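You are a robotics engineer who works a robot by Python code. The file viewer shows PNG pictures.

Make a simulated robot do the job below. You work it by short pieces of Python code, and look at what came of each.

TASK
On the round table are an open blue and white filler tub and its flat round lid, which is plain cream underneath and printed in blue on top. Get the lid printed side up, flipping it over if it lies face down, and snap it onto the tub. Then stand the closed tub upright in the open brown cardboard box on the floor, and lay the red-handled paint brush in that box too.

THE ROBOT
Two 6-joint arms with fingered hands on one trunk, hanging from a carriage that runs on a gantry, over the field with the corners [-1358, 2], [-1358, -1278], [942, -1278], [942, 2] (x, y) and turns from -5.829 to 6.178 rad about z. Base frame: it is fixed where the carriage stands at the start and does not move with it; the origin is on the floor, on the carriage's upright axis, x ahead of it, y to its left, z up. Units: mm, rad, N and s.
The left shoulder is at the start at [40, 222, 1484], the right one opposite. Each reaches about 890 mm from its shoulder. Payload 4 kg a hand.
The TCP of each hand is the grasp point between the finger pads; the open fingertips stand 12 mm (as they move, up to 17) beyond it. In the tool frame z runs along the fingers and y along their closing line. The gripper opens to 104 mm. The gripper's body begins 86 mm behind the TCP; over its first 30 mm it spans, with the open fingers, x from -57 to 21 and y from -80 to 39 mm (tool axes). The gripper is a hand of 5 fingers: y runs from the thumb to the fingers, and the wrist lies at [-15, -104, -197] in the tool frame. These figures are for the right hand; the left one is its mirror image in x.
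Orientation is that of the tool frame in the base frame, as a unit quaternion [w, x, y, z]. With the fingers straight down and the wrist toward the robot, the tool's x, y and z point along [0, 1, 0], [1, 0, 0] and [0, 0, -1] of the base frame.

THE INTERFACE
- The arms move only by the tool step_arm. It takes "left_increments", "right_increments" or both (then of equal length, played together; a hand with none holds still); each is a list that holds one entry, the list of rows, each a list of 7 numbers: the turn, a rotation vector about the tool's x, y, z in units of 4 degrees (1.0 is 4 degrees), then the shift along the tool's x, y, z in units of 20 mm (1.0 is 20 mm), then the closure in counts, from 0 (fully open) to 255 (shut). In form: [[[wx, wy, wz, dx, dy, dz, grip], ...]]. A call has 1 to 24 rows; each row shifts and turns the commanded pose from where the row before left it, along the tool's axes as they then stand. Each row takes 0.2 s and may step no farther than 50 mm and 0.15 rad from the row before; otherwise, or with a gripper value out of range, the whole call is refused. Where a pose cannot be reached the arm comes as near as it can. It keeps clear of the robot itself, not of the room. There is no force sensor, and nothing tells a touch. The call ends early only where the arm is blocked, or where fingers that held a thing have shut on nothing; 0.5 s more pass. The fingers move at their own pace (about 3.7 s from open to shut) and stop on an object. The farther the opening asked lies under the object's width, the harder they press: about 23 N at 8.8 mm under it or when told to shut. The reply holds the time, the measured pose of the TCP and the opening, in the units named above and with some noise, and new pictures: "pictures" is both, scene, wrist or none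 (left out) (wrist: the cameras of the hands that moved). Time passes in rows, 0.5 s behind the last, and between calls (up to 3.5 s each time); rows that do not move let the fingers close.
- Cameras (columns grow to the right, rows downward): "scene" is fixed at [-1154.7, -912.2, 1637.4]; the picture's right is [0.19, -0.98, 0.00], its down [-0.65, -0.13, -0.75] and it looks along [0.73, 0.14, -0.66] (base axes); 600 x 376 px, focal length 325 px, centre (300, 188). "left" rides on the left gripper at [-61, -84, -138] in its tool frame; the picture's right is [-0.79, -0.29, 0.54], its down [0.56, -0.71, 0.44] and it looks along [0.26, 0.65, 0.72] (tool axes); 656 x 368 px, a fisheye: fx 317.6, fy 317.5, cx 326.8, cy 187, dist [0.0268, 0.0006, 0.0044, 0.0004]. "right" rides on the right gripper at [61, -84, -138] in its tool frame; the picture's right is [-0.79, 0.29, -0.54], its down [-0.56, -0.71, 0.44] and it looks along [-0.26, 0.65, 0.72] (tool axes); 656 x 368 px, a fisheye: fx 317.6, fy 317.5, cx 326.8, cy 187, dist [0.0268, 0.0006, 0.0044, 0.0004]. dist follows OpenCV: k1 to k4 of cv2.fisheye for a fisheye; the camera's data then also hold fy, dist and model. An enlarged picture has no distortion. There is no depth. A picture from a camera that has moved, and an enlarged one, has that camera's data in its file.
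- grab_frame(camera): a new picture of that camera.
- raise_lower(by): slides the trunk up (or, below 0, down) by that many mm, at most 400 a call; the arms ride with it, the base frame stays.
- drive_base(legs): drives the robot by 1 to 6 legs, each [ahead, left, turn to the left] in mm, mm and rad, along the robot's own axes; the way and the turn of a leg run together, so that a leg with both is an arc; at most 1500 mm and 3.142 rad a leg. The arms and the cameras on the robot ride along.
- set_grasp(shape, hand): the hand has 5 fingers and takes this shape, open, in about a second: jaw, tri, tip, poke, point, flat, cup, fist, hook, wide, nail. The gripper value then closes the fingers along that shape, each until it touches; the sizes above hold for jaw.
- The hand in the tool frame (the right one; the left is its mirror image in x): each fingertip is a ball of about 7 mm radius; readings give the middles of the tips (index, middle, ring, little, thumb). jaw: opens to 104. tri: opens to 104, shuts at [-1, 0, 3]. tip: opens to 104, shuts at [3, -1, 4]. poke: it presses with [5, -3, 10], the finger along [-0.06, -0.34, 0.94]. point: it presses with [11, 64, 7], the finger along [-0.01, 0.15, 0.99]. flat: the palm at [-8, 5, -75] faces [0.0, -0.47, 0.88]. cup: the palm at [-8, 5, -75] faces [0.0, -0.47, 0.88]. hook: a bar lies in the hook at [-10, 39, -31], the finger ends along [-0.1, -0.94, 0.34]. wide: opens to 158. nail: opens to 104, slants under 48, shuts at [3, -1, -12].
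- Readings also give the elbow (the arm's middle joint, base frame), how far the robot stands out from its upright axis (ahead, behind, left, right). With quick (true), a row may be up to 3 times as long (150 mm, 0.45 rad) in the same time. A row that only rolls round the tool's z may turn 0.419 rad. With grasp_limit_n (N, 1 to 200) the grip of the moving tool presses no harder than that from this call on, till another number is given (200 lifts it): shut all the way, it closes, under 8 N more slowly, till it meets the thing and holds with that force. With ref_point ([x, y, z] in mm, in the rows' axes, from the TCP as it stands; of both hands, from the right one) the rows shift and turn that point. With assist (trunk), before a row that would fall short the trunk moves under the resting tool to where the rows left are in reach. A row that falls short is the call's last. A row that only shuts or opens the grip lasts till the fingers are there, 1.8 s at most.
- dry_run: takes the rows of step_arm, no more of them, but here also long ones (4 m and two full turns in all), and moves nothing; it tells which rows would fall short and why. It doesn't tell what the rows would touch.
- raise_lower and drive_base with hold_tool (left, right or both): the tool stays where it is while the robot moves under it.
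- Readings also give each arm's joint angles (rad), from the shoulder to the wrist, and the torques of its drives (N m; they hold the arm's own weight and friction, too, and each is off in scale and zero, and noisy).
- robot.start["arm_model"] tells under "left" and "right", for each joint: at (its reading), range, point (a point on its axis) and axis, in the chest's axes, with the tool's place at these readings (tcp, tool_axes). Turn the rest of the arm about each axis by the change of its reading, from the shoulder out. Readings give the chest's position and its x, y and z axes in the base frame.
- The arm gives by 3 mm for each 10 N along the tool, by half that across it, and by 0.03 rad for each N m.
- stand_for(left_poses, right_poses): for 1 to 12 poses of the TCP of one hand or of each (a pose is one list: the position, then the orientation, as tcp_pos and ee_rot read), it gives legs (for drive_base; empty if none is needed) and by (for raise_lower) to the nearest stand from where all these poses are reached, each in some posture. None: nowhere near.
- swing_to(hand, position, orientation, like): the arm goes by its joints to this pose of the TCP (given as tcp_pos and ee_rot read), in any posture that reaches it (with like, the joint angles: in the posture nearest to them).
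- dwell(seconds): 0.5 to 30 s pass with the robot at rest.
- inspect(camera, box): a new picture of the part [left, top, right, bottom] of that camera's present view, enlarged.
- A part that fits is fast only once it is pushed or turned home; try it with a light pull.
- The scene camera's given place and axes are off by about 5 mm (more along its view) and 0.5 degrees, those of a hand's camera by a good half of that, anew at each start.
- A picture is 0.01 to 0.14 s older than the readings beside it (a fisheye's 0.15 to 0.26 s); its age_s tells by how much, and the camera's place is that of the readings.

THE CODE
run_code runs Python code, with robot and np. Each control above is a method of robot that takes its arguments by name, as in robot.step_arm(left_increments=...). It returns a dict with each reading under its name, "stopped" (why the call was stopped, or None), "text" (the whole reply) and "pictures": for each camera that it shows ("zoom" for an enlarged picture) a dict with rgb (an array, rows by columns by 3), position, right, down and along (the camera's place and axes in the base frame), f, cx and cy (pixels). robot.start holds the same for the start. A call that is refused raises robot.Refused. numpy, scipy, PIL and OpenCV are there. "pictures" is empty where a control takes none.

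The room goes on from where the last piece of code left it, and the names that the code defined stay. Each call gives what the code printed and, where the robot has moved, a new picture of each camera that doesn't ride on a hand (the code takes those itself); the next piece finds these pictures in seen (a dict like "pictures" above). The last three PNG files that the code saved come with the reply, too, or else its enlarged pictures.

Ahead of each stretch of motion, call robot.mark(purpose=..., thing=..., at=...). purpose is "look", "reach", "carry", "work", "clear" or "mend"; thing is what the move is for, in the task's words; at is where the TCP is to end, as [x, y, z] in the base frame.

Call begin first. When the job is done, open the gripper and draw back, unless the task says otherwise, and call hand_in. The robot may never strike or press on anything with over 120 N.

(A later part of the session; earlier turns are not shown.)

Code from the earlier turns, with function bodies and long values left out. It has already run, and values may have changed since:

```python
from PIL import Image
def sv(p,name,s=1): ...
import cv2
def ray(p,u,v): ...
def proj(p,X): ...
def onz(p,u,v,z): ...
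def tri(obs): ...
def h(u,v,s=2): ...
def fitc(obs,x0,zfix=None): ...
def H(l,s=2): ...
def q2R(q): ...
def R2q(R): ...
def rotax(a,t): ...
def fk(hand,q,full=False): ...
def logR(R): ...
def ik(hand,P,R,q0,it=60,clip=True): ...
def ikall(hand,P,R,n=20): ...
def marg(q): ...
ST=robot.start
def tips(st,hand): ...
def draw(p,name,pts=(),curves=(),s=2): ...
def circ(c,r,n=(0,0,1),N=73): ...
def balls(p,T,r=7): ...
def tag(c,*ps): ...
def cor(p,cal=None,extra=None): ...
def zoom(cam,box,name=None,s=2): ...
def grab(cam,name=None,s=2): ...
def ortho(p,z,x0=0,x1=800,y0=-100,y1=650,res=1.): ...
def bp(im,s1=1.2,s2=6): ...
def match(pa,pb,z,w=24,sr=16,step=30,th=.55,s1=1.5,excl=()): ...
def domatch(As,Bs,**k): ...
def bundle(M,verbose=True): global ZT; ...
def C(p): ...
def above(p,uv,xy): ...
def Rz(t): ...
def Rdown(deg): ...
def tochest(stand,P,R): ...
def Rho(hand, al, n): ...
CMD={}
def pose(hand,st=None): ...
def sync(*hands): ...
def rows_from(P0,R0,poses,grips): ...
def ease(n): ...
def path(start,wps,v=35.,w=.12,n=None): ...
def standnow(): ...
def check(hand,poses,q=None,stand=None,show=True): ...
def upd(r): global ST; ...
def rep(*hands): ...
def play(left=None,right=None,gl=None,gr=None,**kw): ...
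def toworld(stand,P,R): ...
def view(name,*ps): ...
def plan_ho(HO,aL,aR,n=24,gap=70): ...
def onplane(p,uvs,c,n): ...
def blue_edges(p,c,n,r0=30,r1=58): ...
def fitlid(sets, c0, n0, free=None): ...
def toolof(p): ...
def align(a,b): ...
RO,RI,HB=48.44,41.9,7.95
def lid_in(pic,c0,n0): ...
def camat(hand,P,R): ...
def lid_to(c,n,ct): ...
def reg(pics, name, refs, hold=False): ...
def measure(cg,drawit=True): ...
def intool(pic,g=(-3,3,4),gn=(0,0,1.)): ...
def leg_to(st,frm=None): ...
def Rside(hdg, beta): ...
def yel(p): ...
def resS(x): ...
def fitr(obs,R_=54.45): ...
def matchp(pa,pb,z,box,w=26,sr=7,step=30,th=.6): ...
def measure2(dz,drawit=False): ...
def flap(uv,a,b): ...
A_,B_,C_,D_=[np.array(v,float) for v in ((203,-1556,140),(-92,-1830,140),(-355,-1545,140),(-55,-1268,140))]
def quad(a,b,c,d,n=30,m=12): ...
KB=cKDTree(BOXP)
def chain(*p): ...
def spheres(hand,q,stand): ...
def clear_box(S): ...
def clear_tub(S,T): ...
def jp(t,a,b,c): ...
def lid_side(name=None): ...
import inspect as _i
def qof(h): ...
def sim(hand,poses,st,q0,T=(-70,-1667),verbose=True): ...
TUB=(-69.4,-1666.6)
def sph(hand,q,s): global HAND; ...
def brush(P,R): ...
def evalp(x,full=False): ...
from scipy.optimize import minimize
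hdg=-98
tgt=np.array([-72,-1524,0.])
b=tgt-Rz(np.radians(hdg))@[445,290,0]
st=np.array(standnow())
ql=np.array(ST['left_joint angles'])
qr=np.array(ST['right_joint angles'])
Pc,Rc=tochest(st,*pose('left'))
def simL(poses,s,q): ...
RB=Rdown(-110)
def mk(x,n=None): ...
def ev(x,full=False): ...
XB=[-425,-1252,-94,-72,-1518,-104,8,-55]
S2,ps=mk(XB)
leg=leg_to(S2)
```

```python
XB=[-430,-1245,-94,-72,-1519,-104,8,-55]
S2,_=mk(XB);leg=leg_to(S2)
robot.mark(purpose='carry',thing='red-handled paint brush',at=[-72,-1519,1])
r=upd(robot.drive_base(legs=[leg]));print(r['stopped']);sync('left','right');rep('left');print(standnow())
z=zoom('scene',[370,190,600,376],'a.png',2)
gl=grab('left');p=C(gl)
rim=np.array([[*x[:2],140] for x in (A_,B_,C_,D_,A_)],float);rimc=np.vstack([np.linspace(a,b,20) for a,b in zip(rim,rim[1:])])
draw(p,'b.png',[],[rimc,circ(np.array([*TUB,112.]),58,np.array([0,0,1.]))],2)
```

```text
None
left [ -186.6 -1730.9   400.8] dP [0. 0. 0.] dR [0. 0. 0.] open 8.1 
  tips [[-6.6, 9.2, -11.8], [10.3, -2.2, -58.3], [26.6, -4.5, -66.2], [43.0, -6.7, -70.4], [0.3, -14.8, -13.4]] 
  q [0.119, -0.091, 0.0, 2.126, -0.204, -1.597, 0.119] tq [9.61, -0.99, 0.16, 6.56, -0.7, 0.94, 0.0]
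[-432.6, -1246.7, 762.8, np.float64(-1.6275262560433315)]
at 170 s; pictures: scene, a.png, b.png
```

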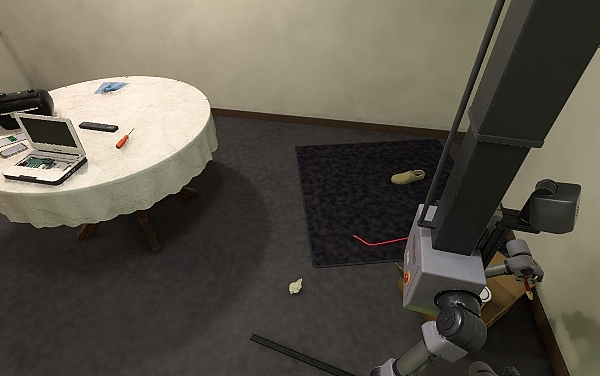

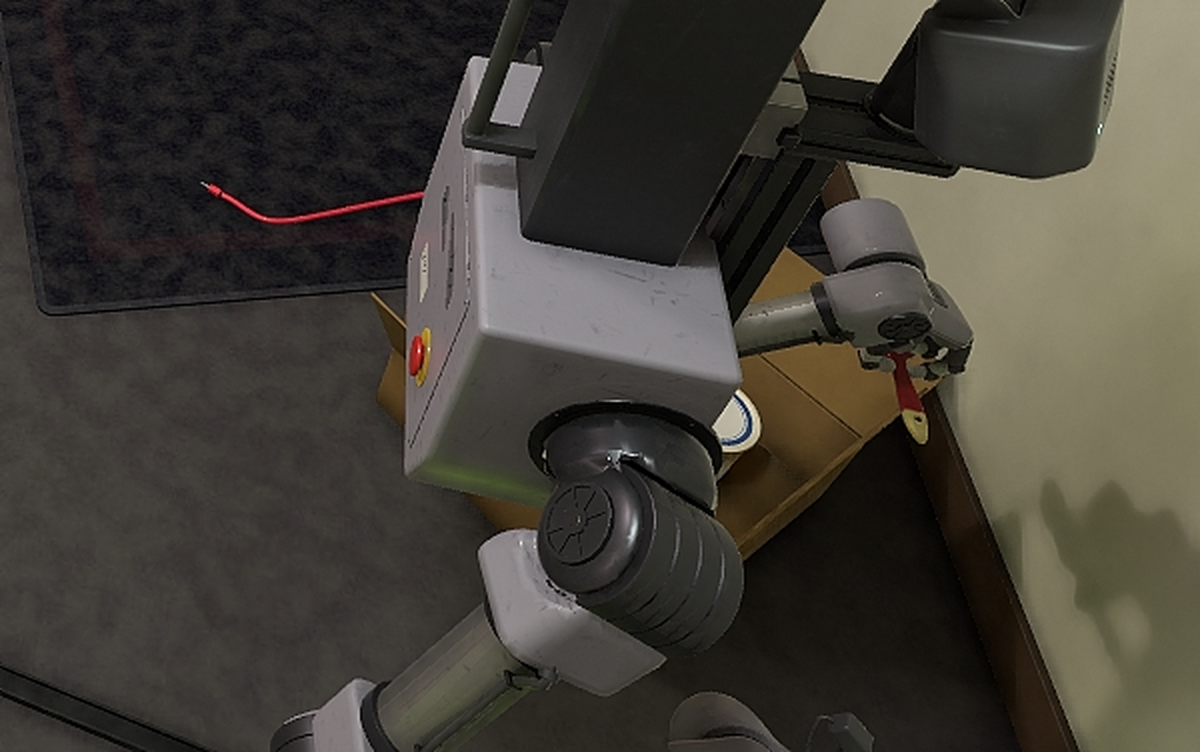

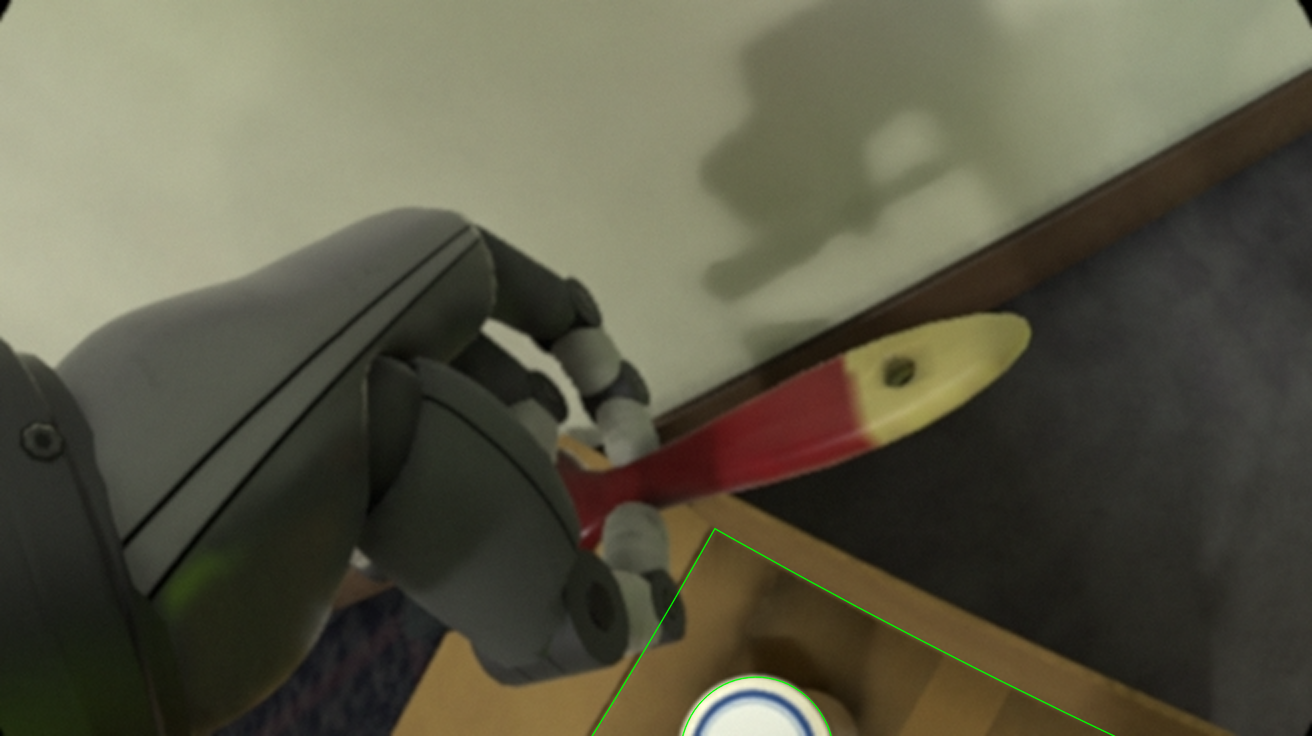

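```python
st=np.array(standnow());RB=Rdown(-104);t=np.array([-72,-1520,0.])
ps=path(CMD['left'],[(t+[8,-55,220],RB),(t+[1,-6,100],RB),(t+[0,0,14],RB)],n=19)+[(t+[0,0,zz],RB) for zz in(7,3,0.5)]
simL(ps,st,np.array(ST['left_joint angles']))
d=robot.dry_run(left_increments=[rows_from(*CMD['left'],ps,[255]*len(ps))])['text'];print(d[:400])
if d.startswith('every row'):
    r=play(left=ps);rep('left');print(standnow(),tips(ST,'left'))
    gl=grab('left','b.png')
```

```text
[ -178. -1723.   395.] [ 0.08 -0.04  0.    2.15 -0.15 -1.58  0.13] 0.0 56 282 108 282 [ -230. -1355.   422.    64.] [ -255. -1326.   309.]
[ -165. -1711.   386.] [ 0.02  0.03  0.    2.18 -0.08 -1.56  0.15] 0.0 55 270 100 274 [ -204. -1338.   420.    64.] [ -235. -1306.   309.]
[ -150. -1698.   375.] [-0.05  0.12  0.    2.21  0.01 -1.52  0.19] 0.0 57 257 89 261 [ -170. -1315.   420.    64.] [ -204. -1276.   311.]
[ -134. -1682.   361.] [-0.14  0.24  0.    2.23  0.11 -1.44  0.24] 0.0 66 242 81 246 [ -130. -1287.   427.    64.] [ -173. -1247.   312.]
[ -118. -1665.   344.] [-0.24  0.36  0.    2.23  0.19 -1.32  0.29] 0.0 82 225 79 229 [  -88. -1258.   443.    64.] [ -132. -1207.   314.]
[ -102. -1648.   324.] [-0.35  0.48  0.    2.22  0.26 -1.18  0.33] 0.0 107 205 88 210 [  -50. -1232.   465.    64.] [ -122. -1197.   314.]
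[  -87. -1630.   303.] [-0.45  0.57  0.    2.18  0.31 -1.03  0.34] 0.0 119 184 105 188 [ -101. -1671.   333.     9.] [ -193. -1748.   289.]
[  -76. -1612.   279.] [-0.53  0.62  0.    2.14  0.34 -0.9   0.31] 0.0 132 161 125 164 [  -91. -1652.   309.     9.] [ -193. -1748.   289.]
[  -68. -1595.   254.] [-0.58  0.63  0.    2.08  0.38 -0.79  0.24] 0.0 140 136 126 140 [  -20. -1277.   473.    54.] [  -28. -1277.   280.]
[  -64. -1579.   227.] [-0.61  0.61  0.    2.02  0.43 -0.7   0.13] 0.0 133 110 106 115 [  -21. -1266.   466.    54.] [  -28. -1277.   280.]
[  -65. -1564.   200.] [-0.61  0.56  0.    1.96  0.45 -0.65  0.03] 0.0 120 85 91 89 [  -32. -1254.   454.    54.] [  -37. -1267.   280.]
[  -67. -1549.   170.] [-0.61  0.49  0.    1.88  0.46 -0.59 -0.06] 0.0 96 65 83 64 [  -27. -1451.   368.    50.] [   62. -1375.   280.]
[  -69. -1536.   140.] [-0.6   0.43  0.    1.79  0.49 -0.54 -0.16] 0.0 74 53 84 45 [  -29. -1438.   338.    50.] [   53. -1365.   280.]
[  -71. -1528.   112.] [-0.57  0.39  0.    1.7   0.53 -0.49 -0.26] 0.0 60 43 78 38 [  -31. -1430.   309.    50.] [   44. -1355.   280.]
[  -71. -1524.    86.] [-0.52  0.36  0.    1.6   0.59 -0.45 -0.36] 0.0 50 39 75 41 [  -80. -1245.   396.    54.] [ -122. -1197.   314.]
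[  -72. -1522.    62.] [-0.48  0.33  0.    1.51  0.66 -0.41 -0.47] 0.0 42 40 73 48 [  -86. -1253.   385.    54.] [ -132. -1207.   314.]
[  -72. -1521.    42.] [-0.44  0.31  0.    1.42  0.74 -0.38 -0.57] 0.0 38 44 72 50 [  -90. -1261.   375.    54.] [ -132. -1207.   314.]
[  -72. -1520.    26.] [-0.4   0.3   0.    1.34  0.82 -0.36 -0.67] 0.0 37 44 71 51 [  -92. -1269.   368.    54.] [ -142. -1217.   313.]
[  -72. -1520.    14.] [-0.37  0.3   0.    1.28  0.88 -0.35 -0.74] 0.0 38 45 71 51 [  -93. -1276.   363.    54.] [ -142. -1217.   313.]
[  -72. -1520.     7.] [-0.35  0.29  0.    1.24  0.93 -0.34 -0.8 ] 0.0 39 46 71 51 [  -93. -1281.   360.    54.] [ -153. -1227.   313.]
[  -72. -1520.     3.] [-0.34  0.29  0.    1.22  0.96 -0.33 -0.83] 0.0 39 47 71 51 [  -94. -1283.   358.    54.] [ -153. -1227.   313.]
[  -72. -1520.     0.] [-0.33  0.29  0.    1.21  0.97 -0.33 -0.85] 0.0 40 48 71 51 [  -94. -1285.   357.    54.] [ -153. -1227.   313.]
every row is in reach
left fingertips at the last pose, as now bent (base frame): [[-83.0, -1526.0, 13.0], [-63.0, -1519.0, 60.0], [-47.0, -1521.0, 67.0], [-30.0, -1522.0, 71.0], [-70.0, -1504.0, 15.0]]
left [  -74.  -1520.      1.9] dP [-2.   0.   1.4] dR [0.004 0.001 0.002] open 8.2 
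  tips [[-6.6, 9.2, -11.8], [10.3, -2.2, -58.3], [26.6, -4.5, -66.2], [43.0, -6.7, -70.4], [0.3, -14.8, -13.4]] 
  q [-0.337, 0.288, 0.0, 1.218, 0.942, -0.335, -0.824] tq [0.33, 4.84, 0.15, 4.96, -0.38, 0.68, 0.01]
[-433.1, -1246.8, 762.8, np.float64(-1.6275262560433315)] [[  -82.676 -1527.353    13.651]
 [  -63.619 -1520.599    60.224]
 [  -47.271 -1522.379    68.158]
 [  -30.84  -1524.267    72.392]
 [  -70.128 -1505.771    15.363]]
at 175 s; pictures: scene, b.png
```

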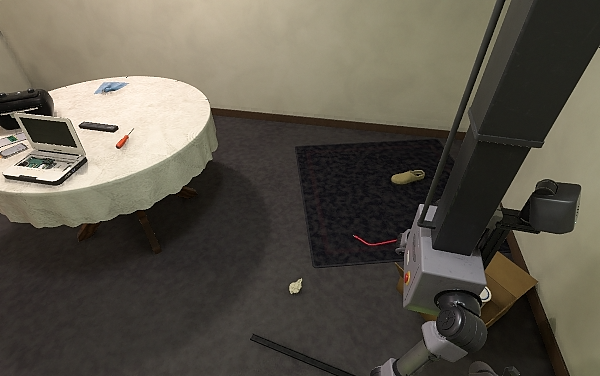

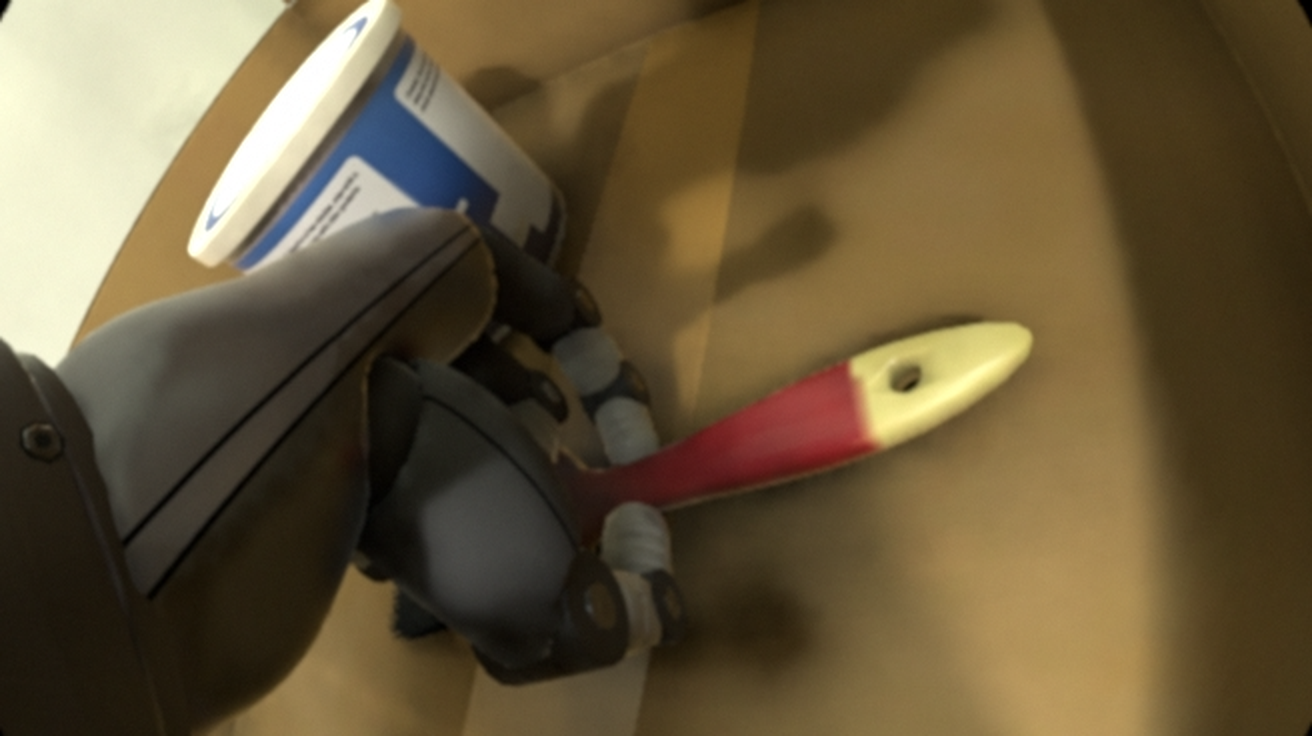

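```python
zs=zoom('left',[80,0,290,150],'a.png',1.5)
P,R=CMD['left']
robot.mark(purpose='clear',thing='red-handled paint brush',at=[-95,-1640,380])
r=play(left=[(P,R)]*3+[(P+[0,0,1.],R),(P+[0,0,3.],R),(P+[0,0,9.],R),(P+[0,0,19.],R)],gl=[225,210,195,185,180,180,180]);rep('left')
gl=grab('left','b.png')
```

```text
left [  -74.4 -1518.4    21.3] dP [-2.4  1.6  1.8] dR [ 0.006 -0.001  0.   ] open 30.9 
  tips [[-7.5, 20.6, -12.3], [9.7, -3.9, -47.0], [26.3, -7.3, -55.6], [42.0, -9.0, -62.2], [0.5, -22.5, -13.1]] 
  q [-0.389, 0.297, 0.0, 1.319, 0.827, -0.358, -0.684] tq [0.26, 5.52, 0.16, 4.74, -0.32, 0.79, -0.06]
at 178 s; pictures: scene, a.png, b.png
```

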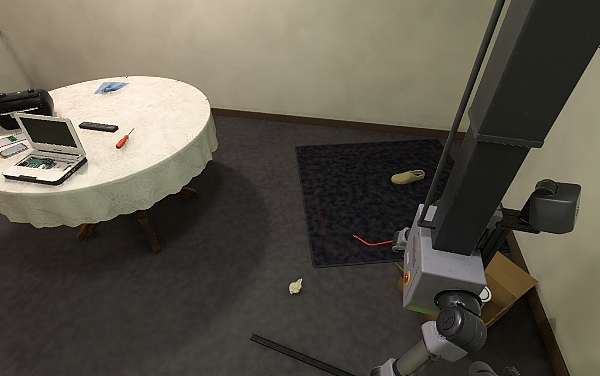

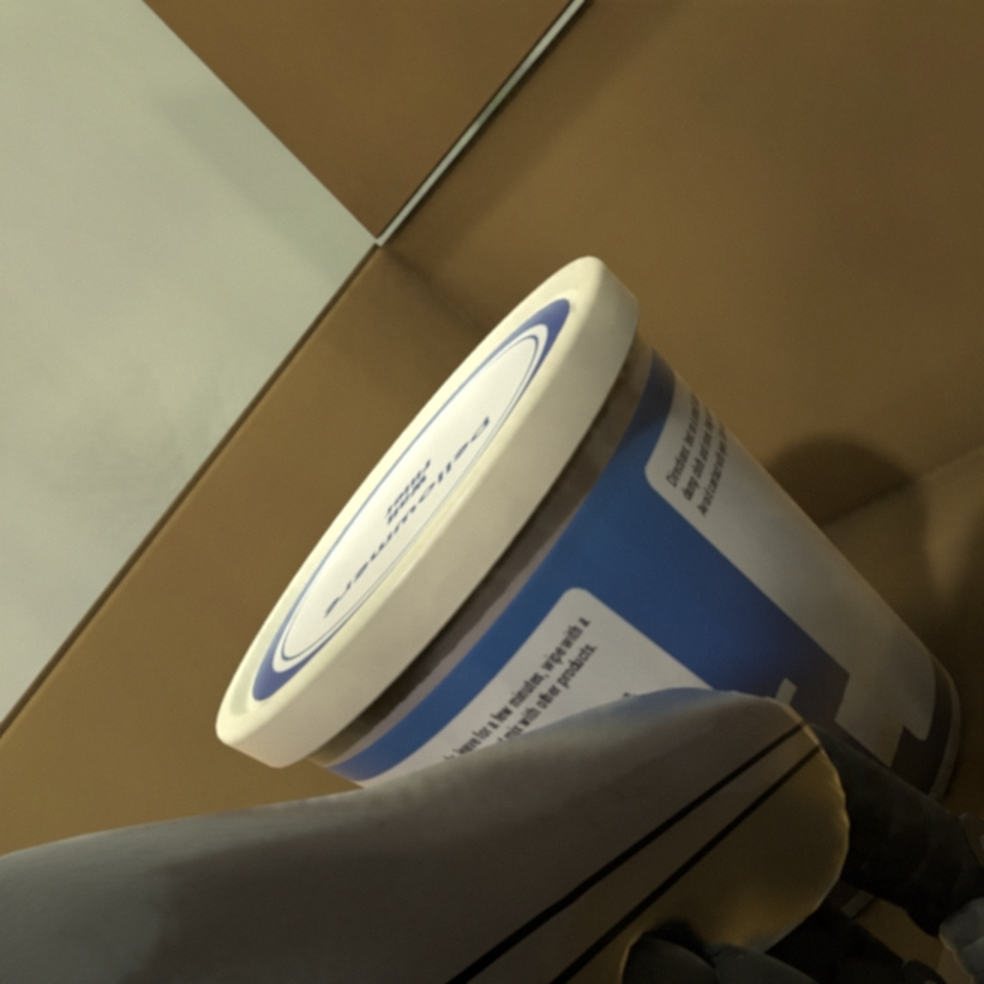

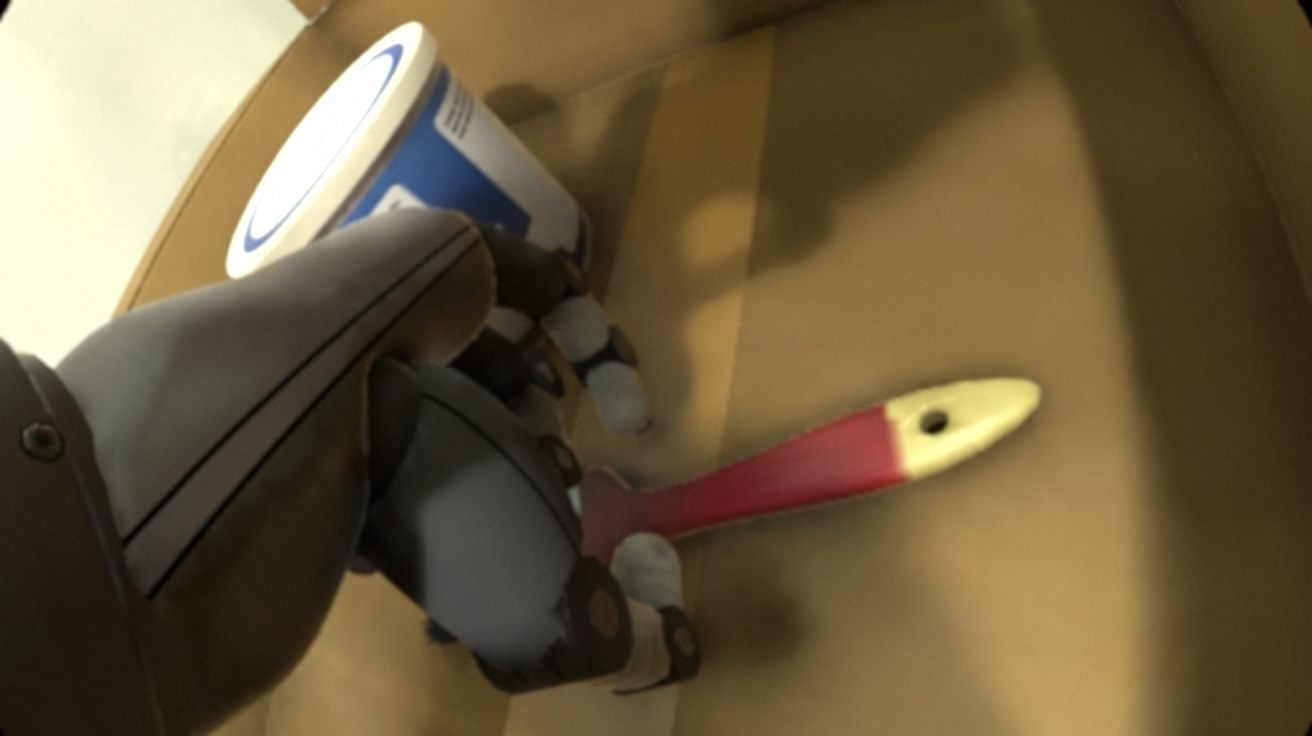

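```python
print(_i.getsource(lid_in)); print(RO,HB)
up=np.array([0,0,1.])
z2=zoom('left',[100,0,310,160])
for zz in (zs,z2):
    try: print(lid_in(zz,np.array([*TUB,104.3]),up))
    except Exception as e: print(e)
c=np.array([*TUB,104.3])
draw(C(zs),'a.png',[],[circ(c,RO,up),circ(c+HB*up,RO,up),circ(c-100.8*up,46,up)],2)
```

```text
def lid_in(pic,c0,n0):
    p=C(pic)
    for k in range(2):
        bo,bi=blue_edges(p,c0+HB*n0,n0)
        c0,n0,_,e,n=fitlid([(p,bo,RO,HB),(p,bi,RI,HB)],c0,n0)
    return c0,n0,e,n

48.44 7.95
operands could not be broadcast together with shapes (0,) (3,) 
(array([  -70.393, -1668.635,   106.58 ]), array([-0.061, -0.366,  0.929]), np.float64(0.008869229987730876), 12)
at 178 s; pictures: a.png
```

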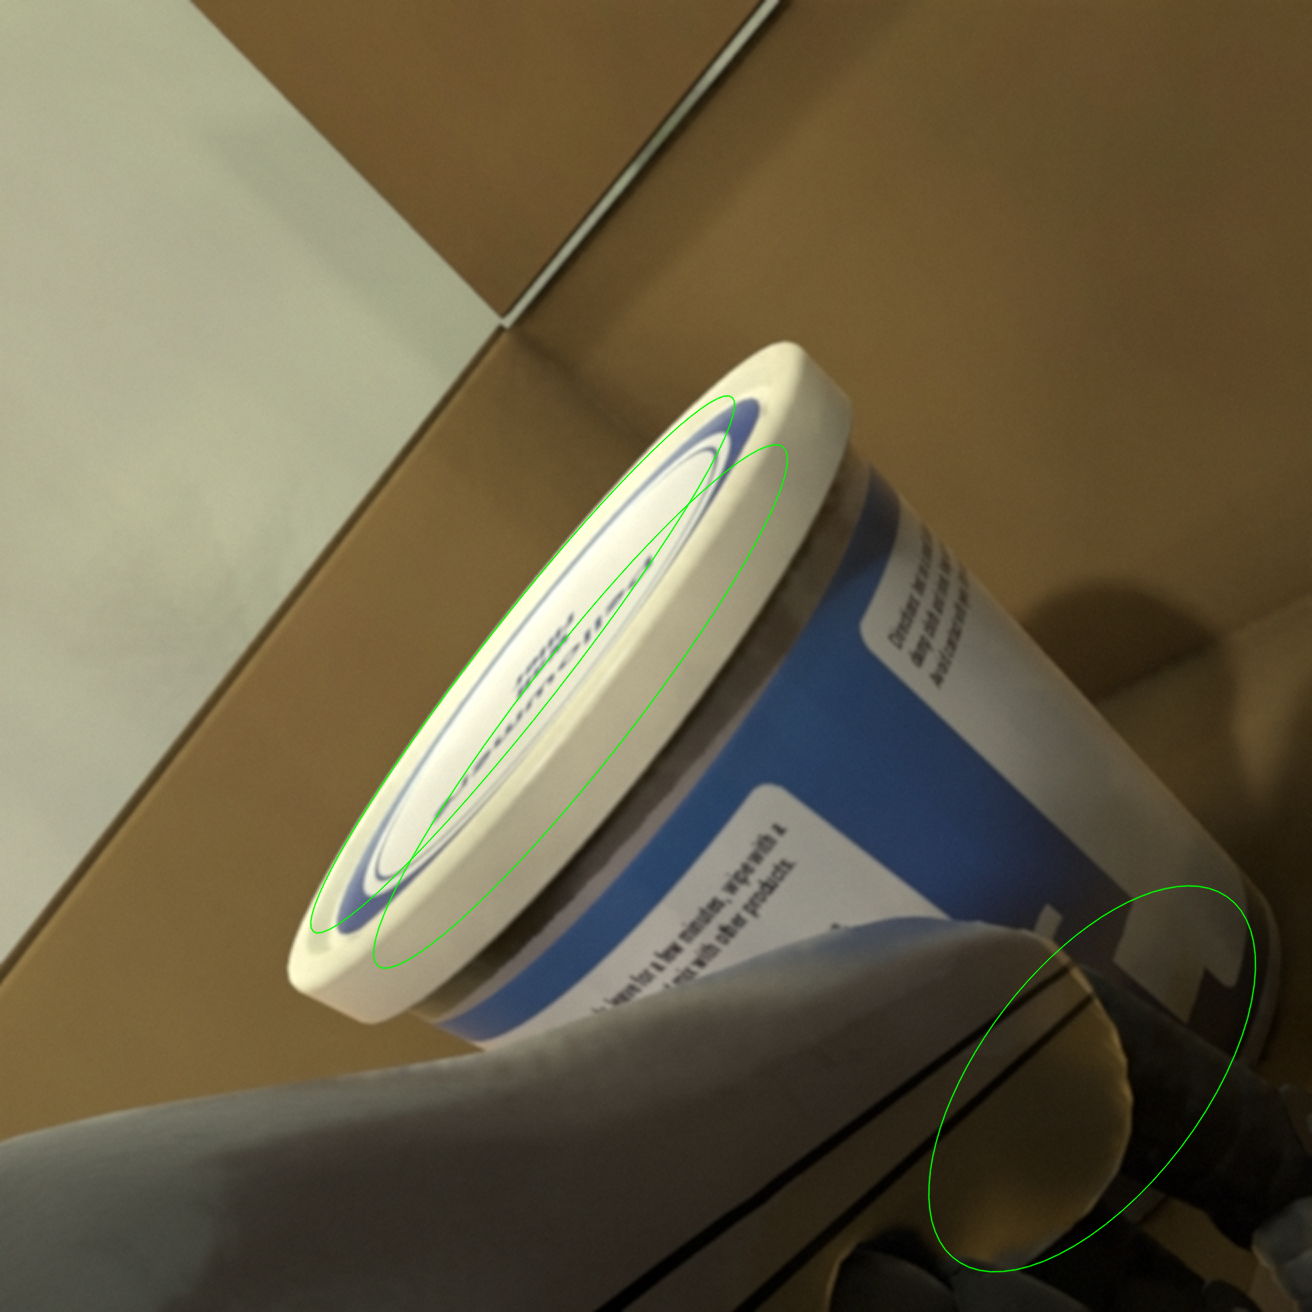

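```python
st=np.array(standnow());P,R=CMD['left']
ps=path((P,R),[(t+[1,-4,100],R),(t+[8,-50,230],R),(t+[0,-125,410],R)])
simL(ps,st,np.array(ST['left_joint angles']))
n=len(ps);gs=[int(round(x)) for x in np.interp(range(n),[0,2,n-1],[175,160,0])]
d=robot.dry_run(left_increments=[rows_from(P,R,ps,gs)])['text'];print(d[:300])
if d.startswith('every row'):
    robot.mark(purpose='clear',thing='red-handled paint brush',at=[float(x) for x in ps[-1][0]])
    r=play(left=ps,gl=gs);rep()
    gl=grab('left','b.png')
```

```text
[  -72. -1520.    33.] [-0.42  0.31  0.    1.37  0.78 -0.37 -0.62] 0.0 37 44 71 51 [  -91. -1265.   371.    54.] [ -142. -1217.   313.]
[  -72. -1521.    52.] [-0.46  0.32  0.    1.46  0.7  -0.4  -0.52] 0.0 40 42 72 50 [  -88. -1256.   380.    54.] [ -132. -1207.   314.]
[  -71. -1522.    77.] [-0.51  0.35  0.    1.57  0.62 -0.43 -0.4 ] 0.0 47 41 73 45 [  -82. -1247.   392.    54.] [ -122. -1197.   314.]
[  -71. -1525.   105.] [-0.56  0.38  0.    1.68  0.55 -0.47 -0.28] 0.0 56 43 75 40 [  -31. -1427.   302.    50.] [   44. -1355.   280.]
[  -69. -1531.   136.] [-0.6   0.43  0.    1.78  0.49 -0.52 -0.17] 0.0 70 54 82 45 [  -30. -1434.   333.    50.] [   53. -1365.   280.]
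[  -67. -1543.   168.] [-0.62  0.49  0.    1.88  0.46 -0.58 -0.06] 0.0 93 66 86 65 [  -27. -1446.   366.    50.] [   53. -1365.   280.]
[  -65. -1558.   202.] [-0.64  0.57  0.    1.97  0.44 -0.64  0.05] 0.0 121 89 95 92 [  -25. -1461.   399.    50.] [   62. -1375.   280.]
[  -64. -1572.   236.] [-0.65  0.66  0.    2.05  0.42 -0.69  0.17] 0.0 146 119 116 124 [  -12. -1260.   478.    54.] [  -28. -1277.   280.]
[  -64. -1585.   270.] [-0.66  0.76  0.    2.13  0.41 -0.72  0.29] 0.0 155 152 143 157 [  -84. -1624.   300.     9.] [ -201. -1736.   275.]
[  -65. -1598.   302.] [-0.67  0.89  0.    2.19  0.41 -0.74  0.43] 0.0 151 184 155 187 [  -85. -1637.   332.     9.] [ -202. -1738.   289.]
[  -66. -1611.   331.] [-0.71  1.05  0.    2.24  0.39 -0.72  0.61] 0.0 154 213 154 217 [  -86. -1649.   361.     9.] [ -193. -1748.   289.]
[  -68. -1622.   358.] [-0.83  1.34  0.    2.25  0.25 -0.59  0.99] 0.049 155 238 157 243 [  -96. -1659.   387.     9.] [ -193. -1748.   289.]
[  -69. -1632.   380.] [-0.67  1.22  0.    2.35  0.61 -0.76  0.62] 0.248 148 250 163 266 [ -130. -1648.   397.     9.] [ -211. -1727.   289.]
[  -71. -1640.   398.] [-0.64  1.27  0.    2.38  0.68 -0.78  0.62] 0.285 150 266 170 284 [ -136. -1639.   397.     8.] [ -220. -1717.   288.]
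[  -72. -1645.   410.] [-0.6   1.29  0.    2.39  0.71 -0.8   0.62] 0.272 153 278 175 296 [ -136. -1639.   402.     8.] [ -220. -1717.   288.]
left hand would fall short: row 12, 13, 14, 15 (row 12: the arm can't take that pose from this posture; short by 8.0 mm and 0.0 rad; the last pose is in reach with the trunk moved by 50.0 mm; with assist the robot looks for a place from which the rows are in reach)
left fingertips at the last pose,
at 178 s; pictures: scene
```

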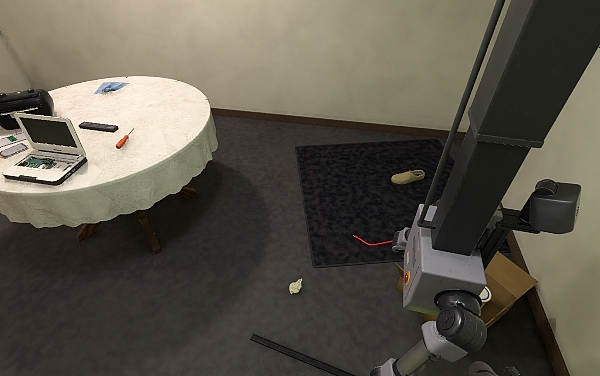

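```python
ps=path((P,R),[(t+[1,-4,100],R),(t+[0,-30,220],R)],n=11)
simL(ps,st,np.array(ST['left_joint angles']))
n=len(ps);gs=[int(round(x)) for x in np.interp(range(n),[0,1,n-1],[170,158,0])]
d=robot.dry_run(left_increments=[rows_from(P,R,ps,gs)])['text'];print(d[:100])
if d.startswith('every row'):
    robot.mark(purpose='clear',thing='red-handled paint brush',at=[-72,-1550,520])
    r=play(left=ps,gl=gs);rep('left')
    gl=grab('left','b.png')
    z3=zoom('left',[250,120,560,368],'a.png',1.5)
```

```text
[  -72. -1520.    29.] [-0.41  0.31  0.    1.36  0.8  -0.37 -0.65] 0.0 37 44 71 51 [  -92. -1267.   370.    54.] [ -142. -1217.   313.]
[  -72. -1520.    44.] [-0.44  0.32  0.    1.43  0.74 -0.39 -0.56] 0.0 39 44 72 50 [  -89. -1260.   376.    54.] [ -132. -1207.   314.]
[  -71. -1521.    63.] [-0.48  0.33  0.    1.51  0.66 -0.41 -0.46] 0.0 43 41 73 49 [  -85. -1252.   386.    54.] [ -132. -1207.   314.]
[  -71. -1523.    85.] [-0.53  0.36  0.    1.6   0.6  -0.45 -0.37] 0.0 50 41 74 42 [  -80. -1244.   396.    54.] [ -122. -1197.   314.]
[  -71. -1525.   109.] [-0.57  0.39  0.    1.69  0.54 -0.48 -0.27] 0.0 57 44 76 40 [  -31. -1427.   306.    50.] [   44. -1355.   280.]
[  -71. -1528.   133.] [-0.6   0.42  0.    1.78  0.49 -0.52 -0.18] 0.0 68 55 78 45 [  -31. -1430.   330.    50.] [   44. -1355.   280.]
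[  -71. -1533.   156.] [-0.63  0.46  0.    1.85  0.45 -0.55 -0.1 ] 0.0 82 65 85 58 [  -31. -1435.   354.    50.] [   53. -1365.   280.]
[  -71. -1538.   178.] [-0.66  0.5   0.    1.92  0.43 -0.59 -0.02] 0.0 98 77 96 74 [  -32. -1440.   375.    50.] [   53. -1365.   280.]
[  -72. -1543.   196.] [-0.67  0.54  0.    1.98  0.41 -0.61  0.04] 0.0 113 90 103 89 [  -32. -1445.   394.    50.] [   53. -1365.   280.]
[  -72. -1547.   211.] [-0.68  0.57  0.    2.02  0.39 -0.64  0.1 ] 0.0 126 101 111 102 [  -32. -1449.   408.    50.] [   53. -1365.   280.]
[  -72. -1550.   220.] [-0.69  0.59  0.    2.04  0.39 -0.65  0.13] 0.0 134 109 116 110 [  -32. -1452.   417.    50.] [   53. -1365.   280.]
every row is in reach
left fingertips at the last pose, as now bent (base frame): [[-86.0, -1568.0, 
left [  -73.5 -1549.2   219. ] dP [-1.5  0.8 -1. ] dR [0.006 0.001 0.   ] open 87.4 
  tips [[-10.3, 48.5, 3.5], [9.7, -3.9, -47.0], [26.3, -7.3, -55.6], [42.0, -9.0, -62.2], [0.3, -51.8, 3.3]] 
  q [-0.684, 0.586, 0.0, 2.047, 0.382, -0.665, 0.124] tq [-0.94, 5.6, 0.11, 6.12, -0.74, 0.96, -0.05]
at 180 s; pictures: scene, b.png, a.png
```

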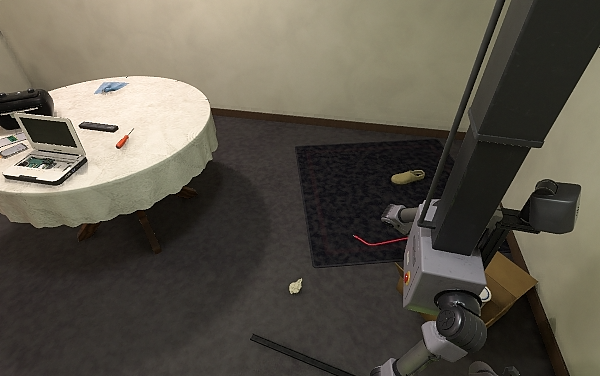

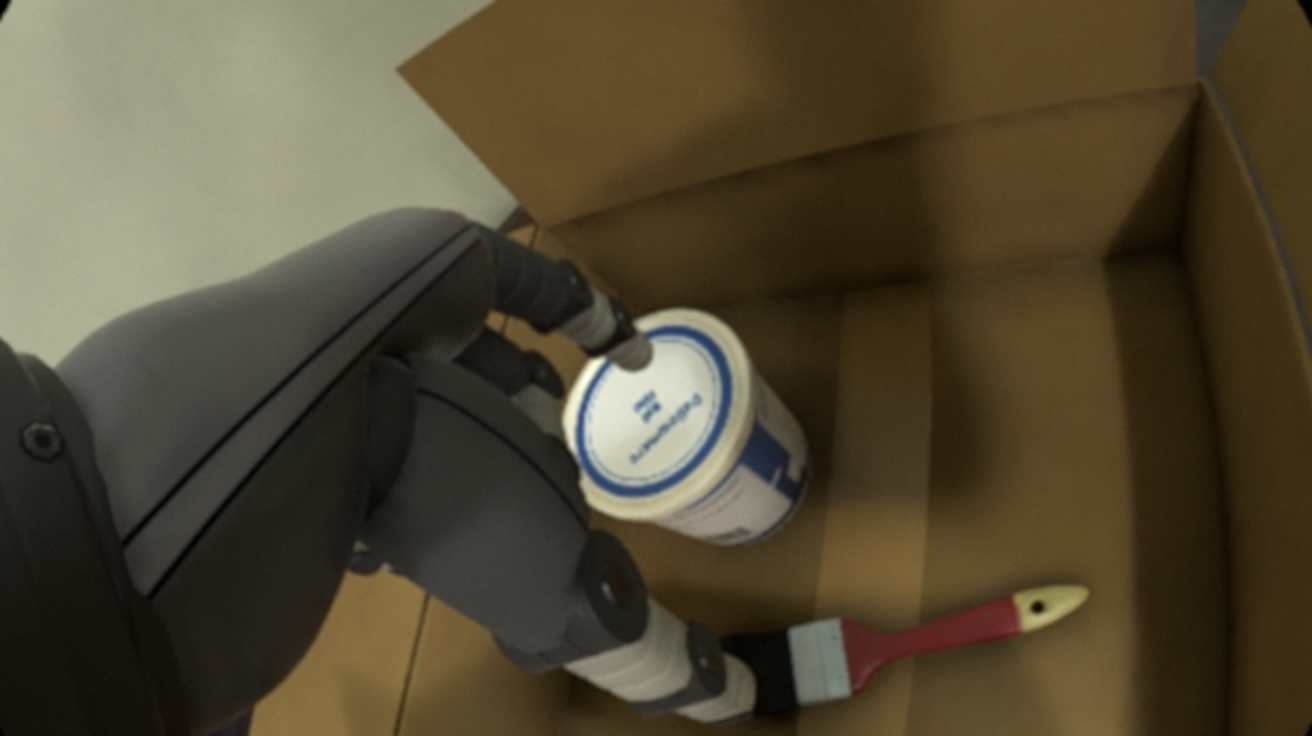

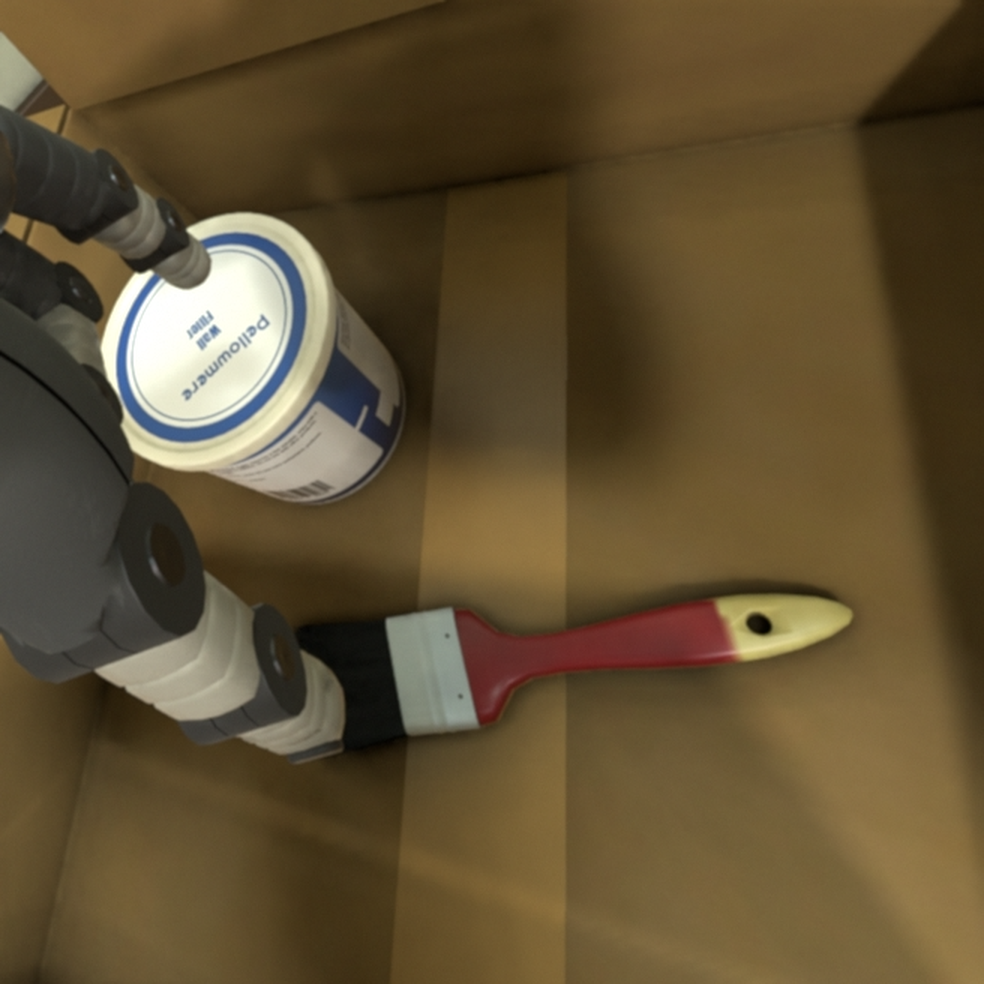

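```python
z4=zoom('left',[260,130,420,290])
try: print(lid_in(z4,np.array([*TUB,103.5]),up))
except Exception as e: print(e)
r=upd(robot.raise_lower(by=350));print(r['stopped']);sync('left','right');rep()
z=zoom('scene',[380,210,560,360],'a.png',2)
gl=grab('left','b.png')
s0=robot.start['pictures']['scene']['rgb'];s1=grab('scene')['rgb']
Image.fromarray(cv2.resize(np.vstack([s0,s1]).astype('uint8'),None,fx=1.8,fy=1.8,interpolation=cv2.INTER_CUBIC)).save('c.png')
```

```text
(array([  -69.06 , -1666.829,   104.561]), array([0.001, 0.003, 1.   ]), np.float64(0.05311571940144688), 210)
None
left [  -74.  -1549.7   570.2] dP [0. 0. 0.] dR [0. 0. 0.] open 98.3 
  tips [[-9.5, 58.4, 3.2], [9.7, -3.9, -47.0], [26.3, -7.3, -55.6], [42.0, -9.0, -62.2], [0.2, -60.3, 1.2]] 
  q [-0.684, 0.586, 0.0, 2.046, 0.384, -0.661, 0.122] tq [-1.8, 6.46, 0.1, 6.58, -0.91, 0.84, 0.02]
right [ -709.7 -1644.7   788.1] dP [0. 0. 0.] dR [0. 0. 0.] open 145.6 
  tips [[12.7, 79.1, -12.0], [-9.8, 80.5, -9.6], [-32.8, 79.6, -13.9], [-58.7, 72.8, -34.1], [-0.4, -80.9, -12.2]] 
  q [-0.545, 0.253, 0.0, 2.44, 2.527, 0.778, -0.934] tq [1.81, 1.9, 0.15, 7.81, -0.08, -0.69, -0.42]
at 185 s; pictures: scene, a.png, b.png, c.png
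```

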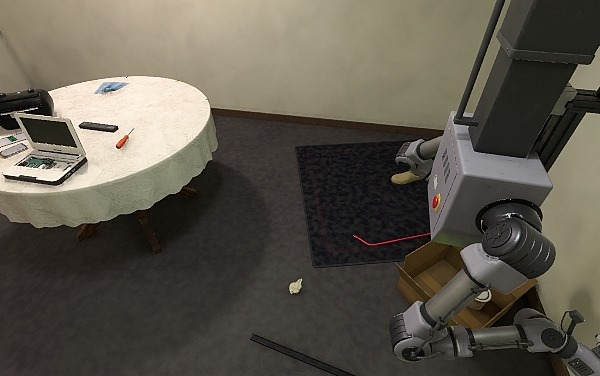

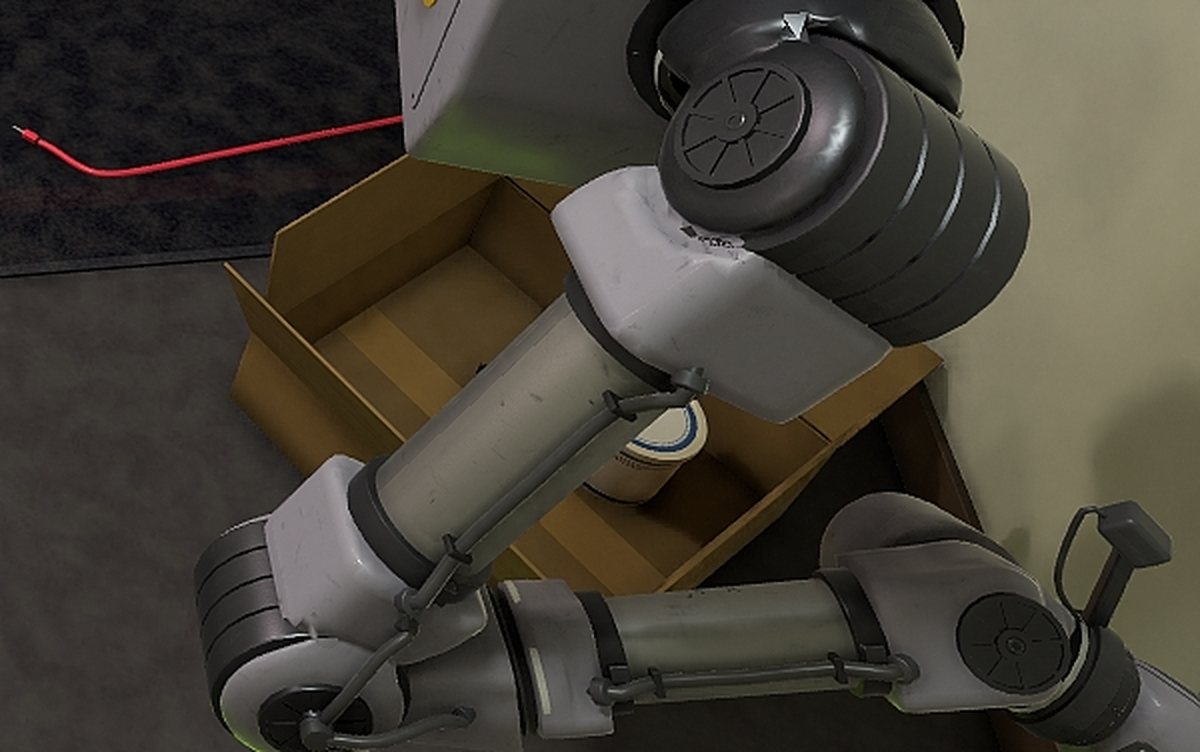

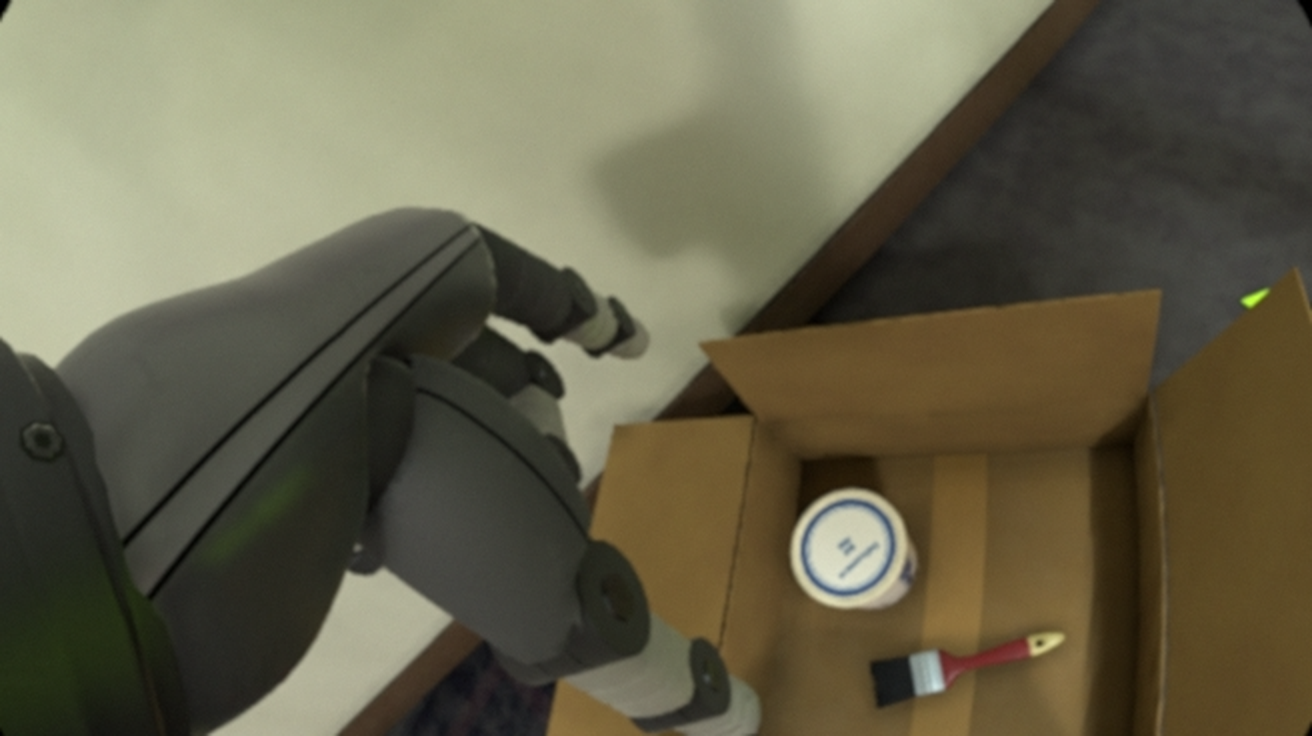

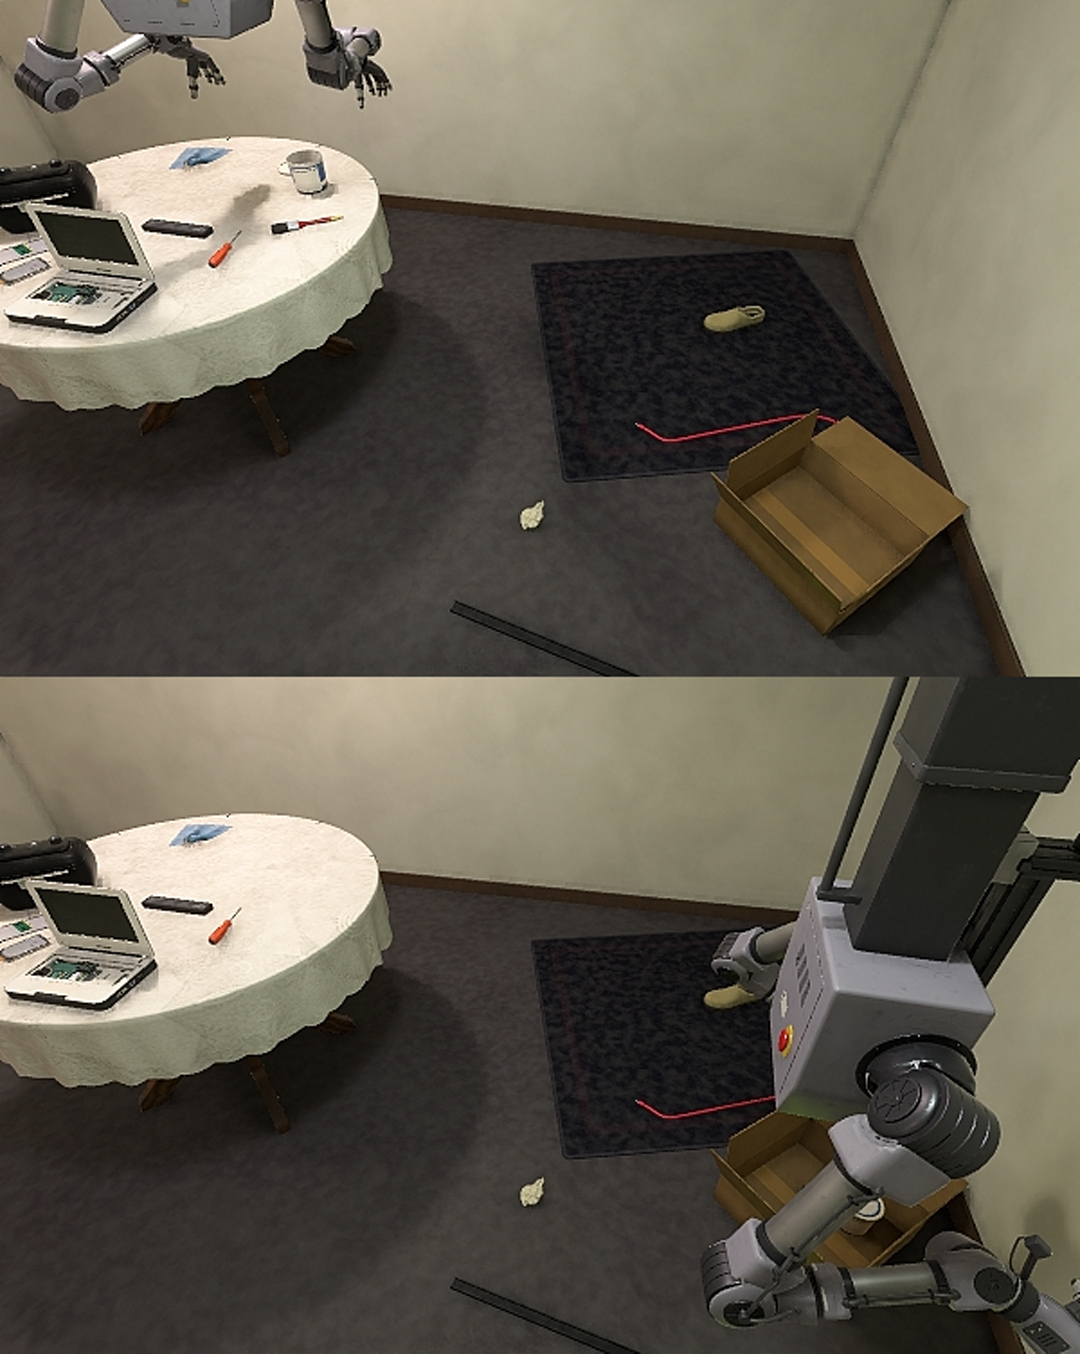

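Request:
hand_in()

```text
Handed in.
```

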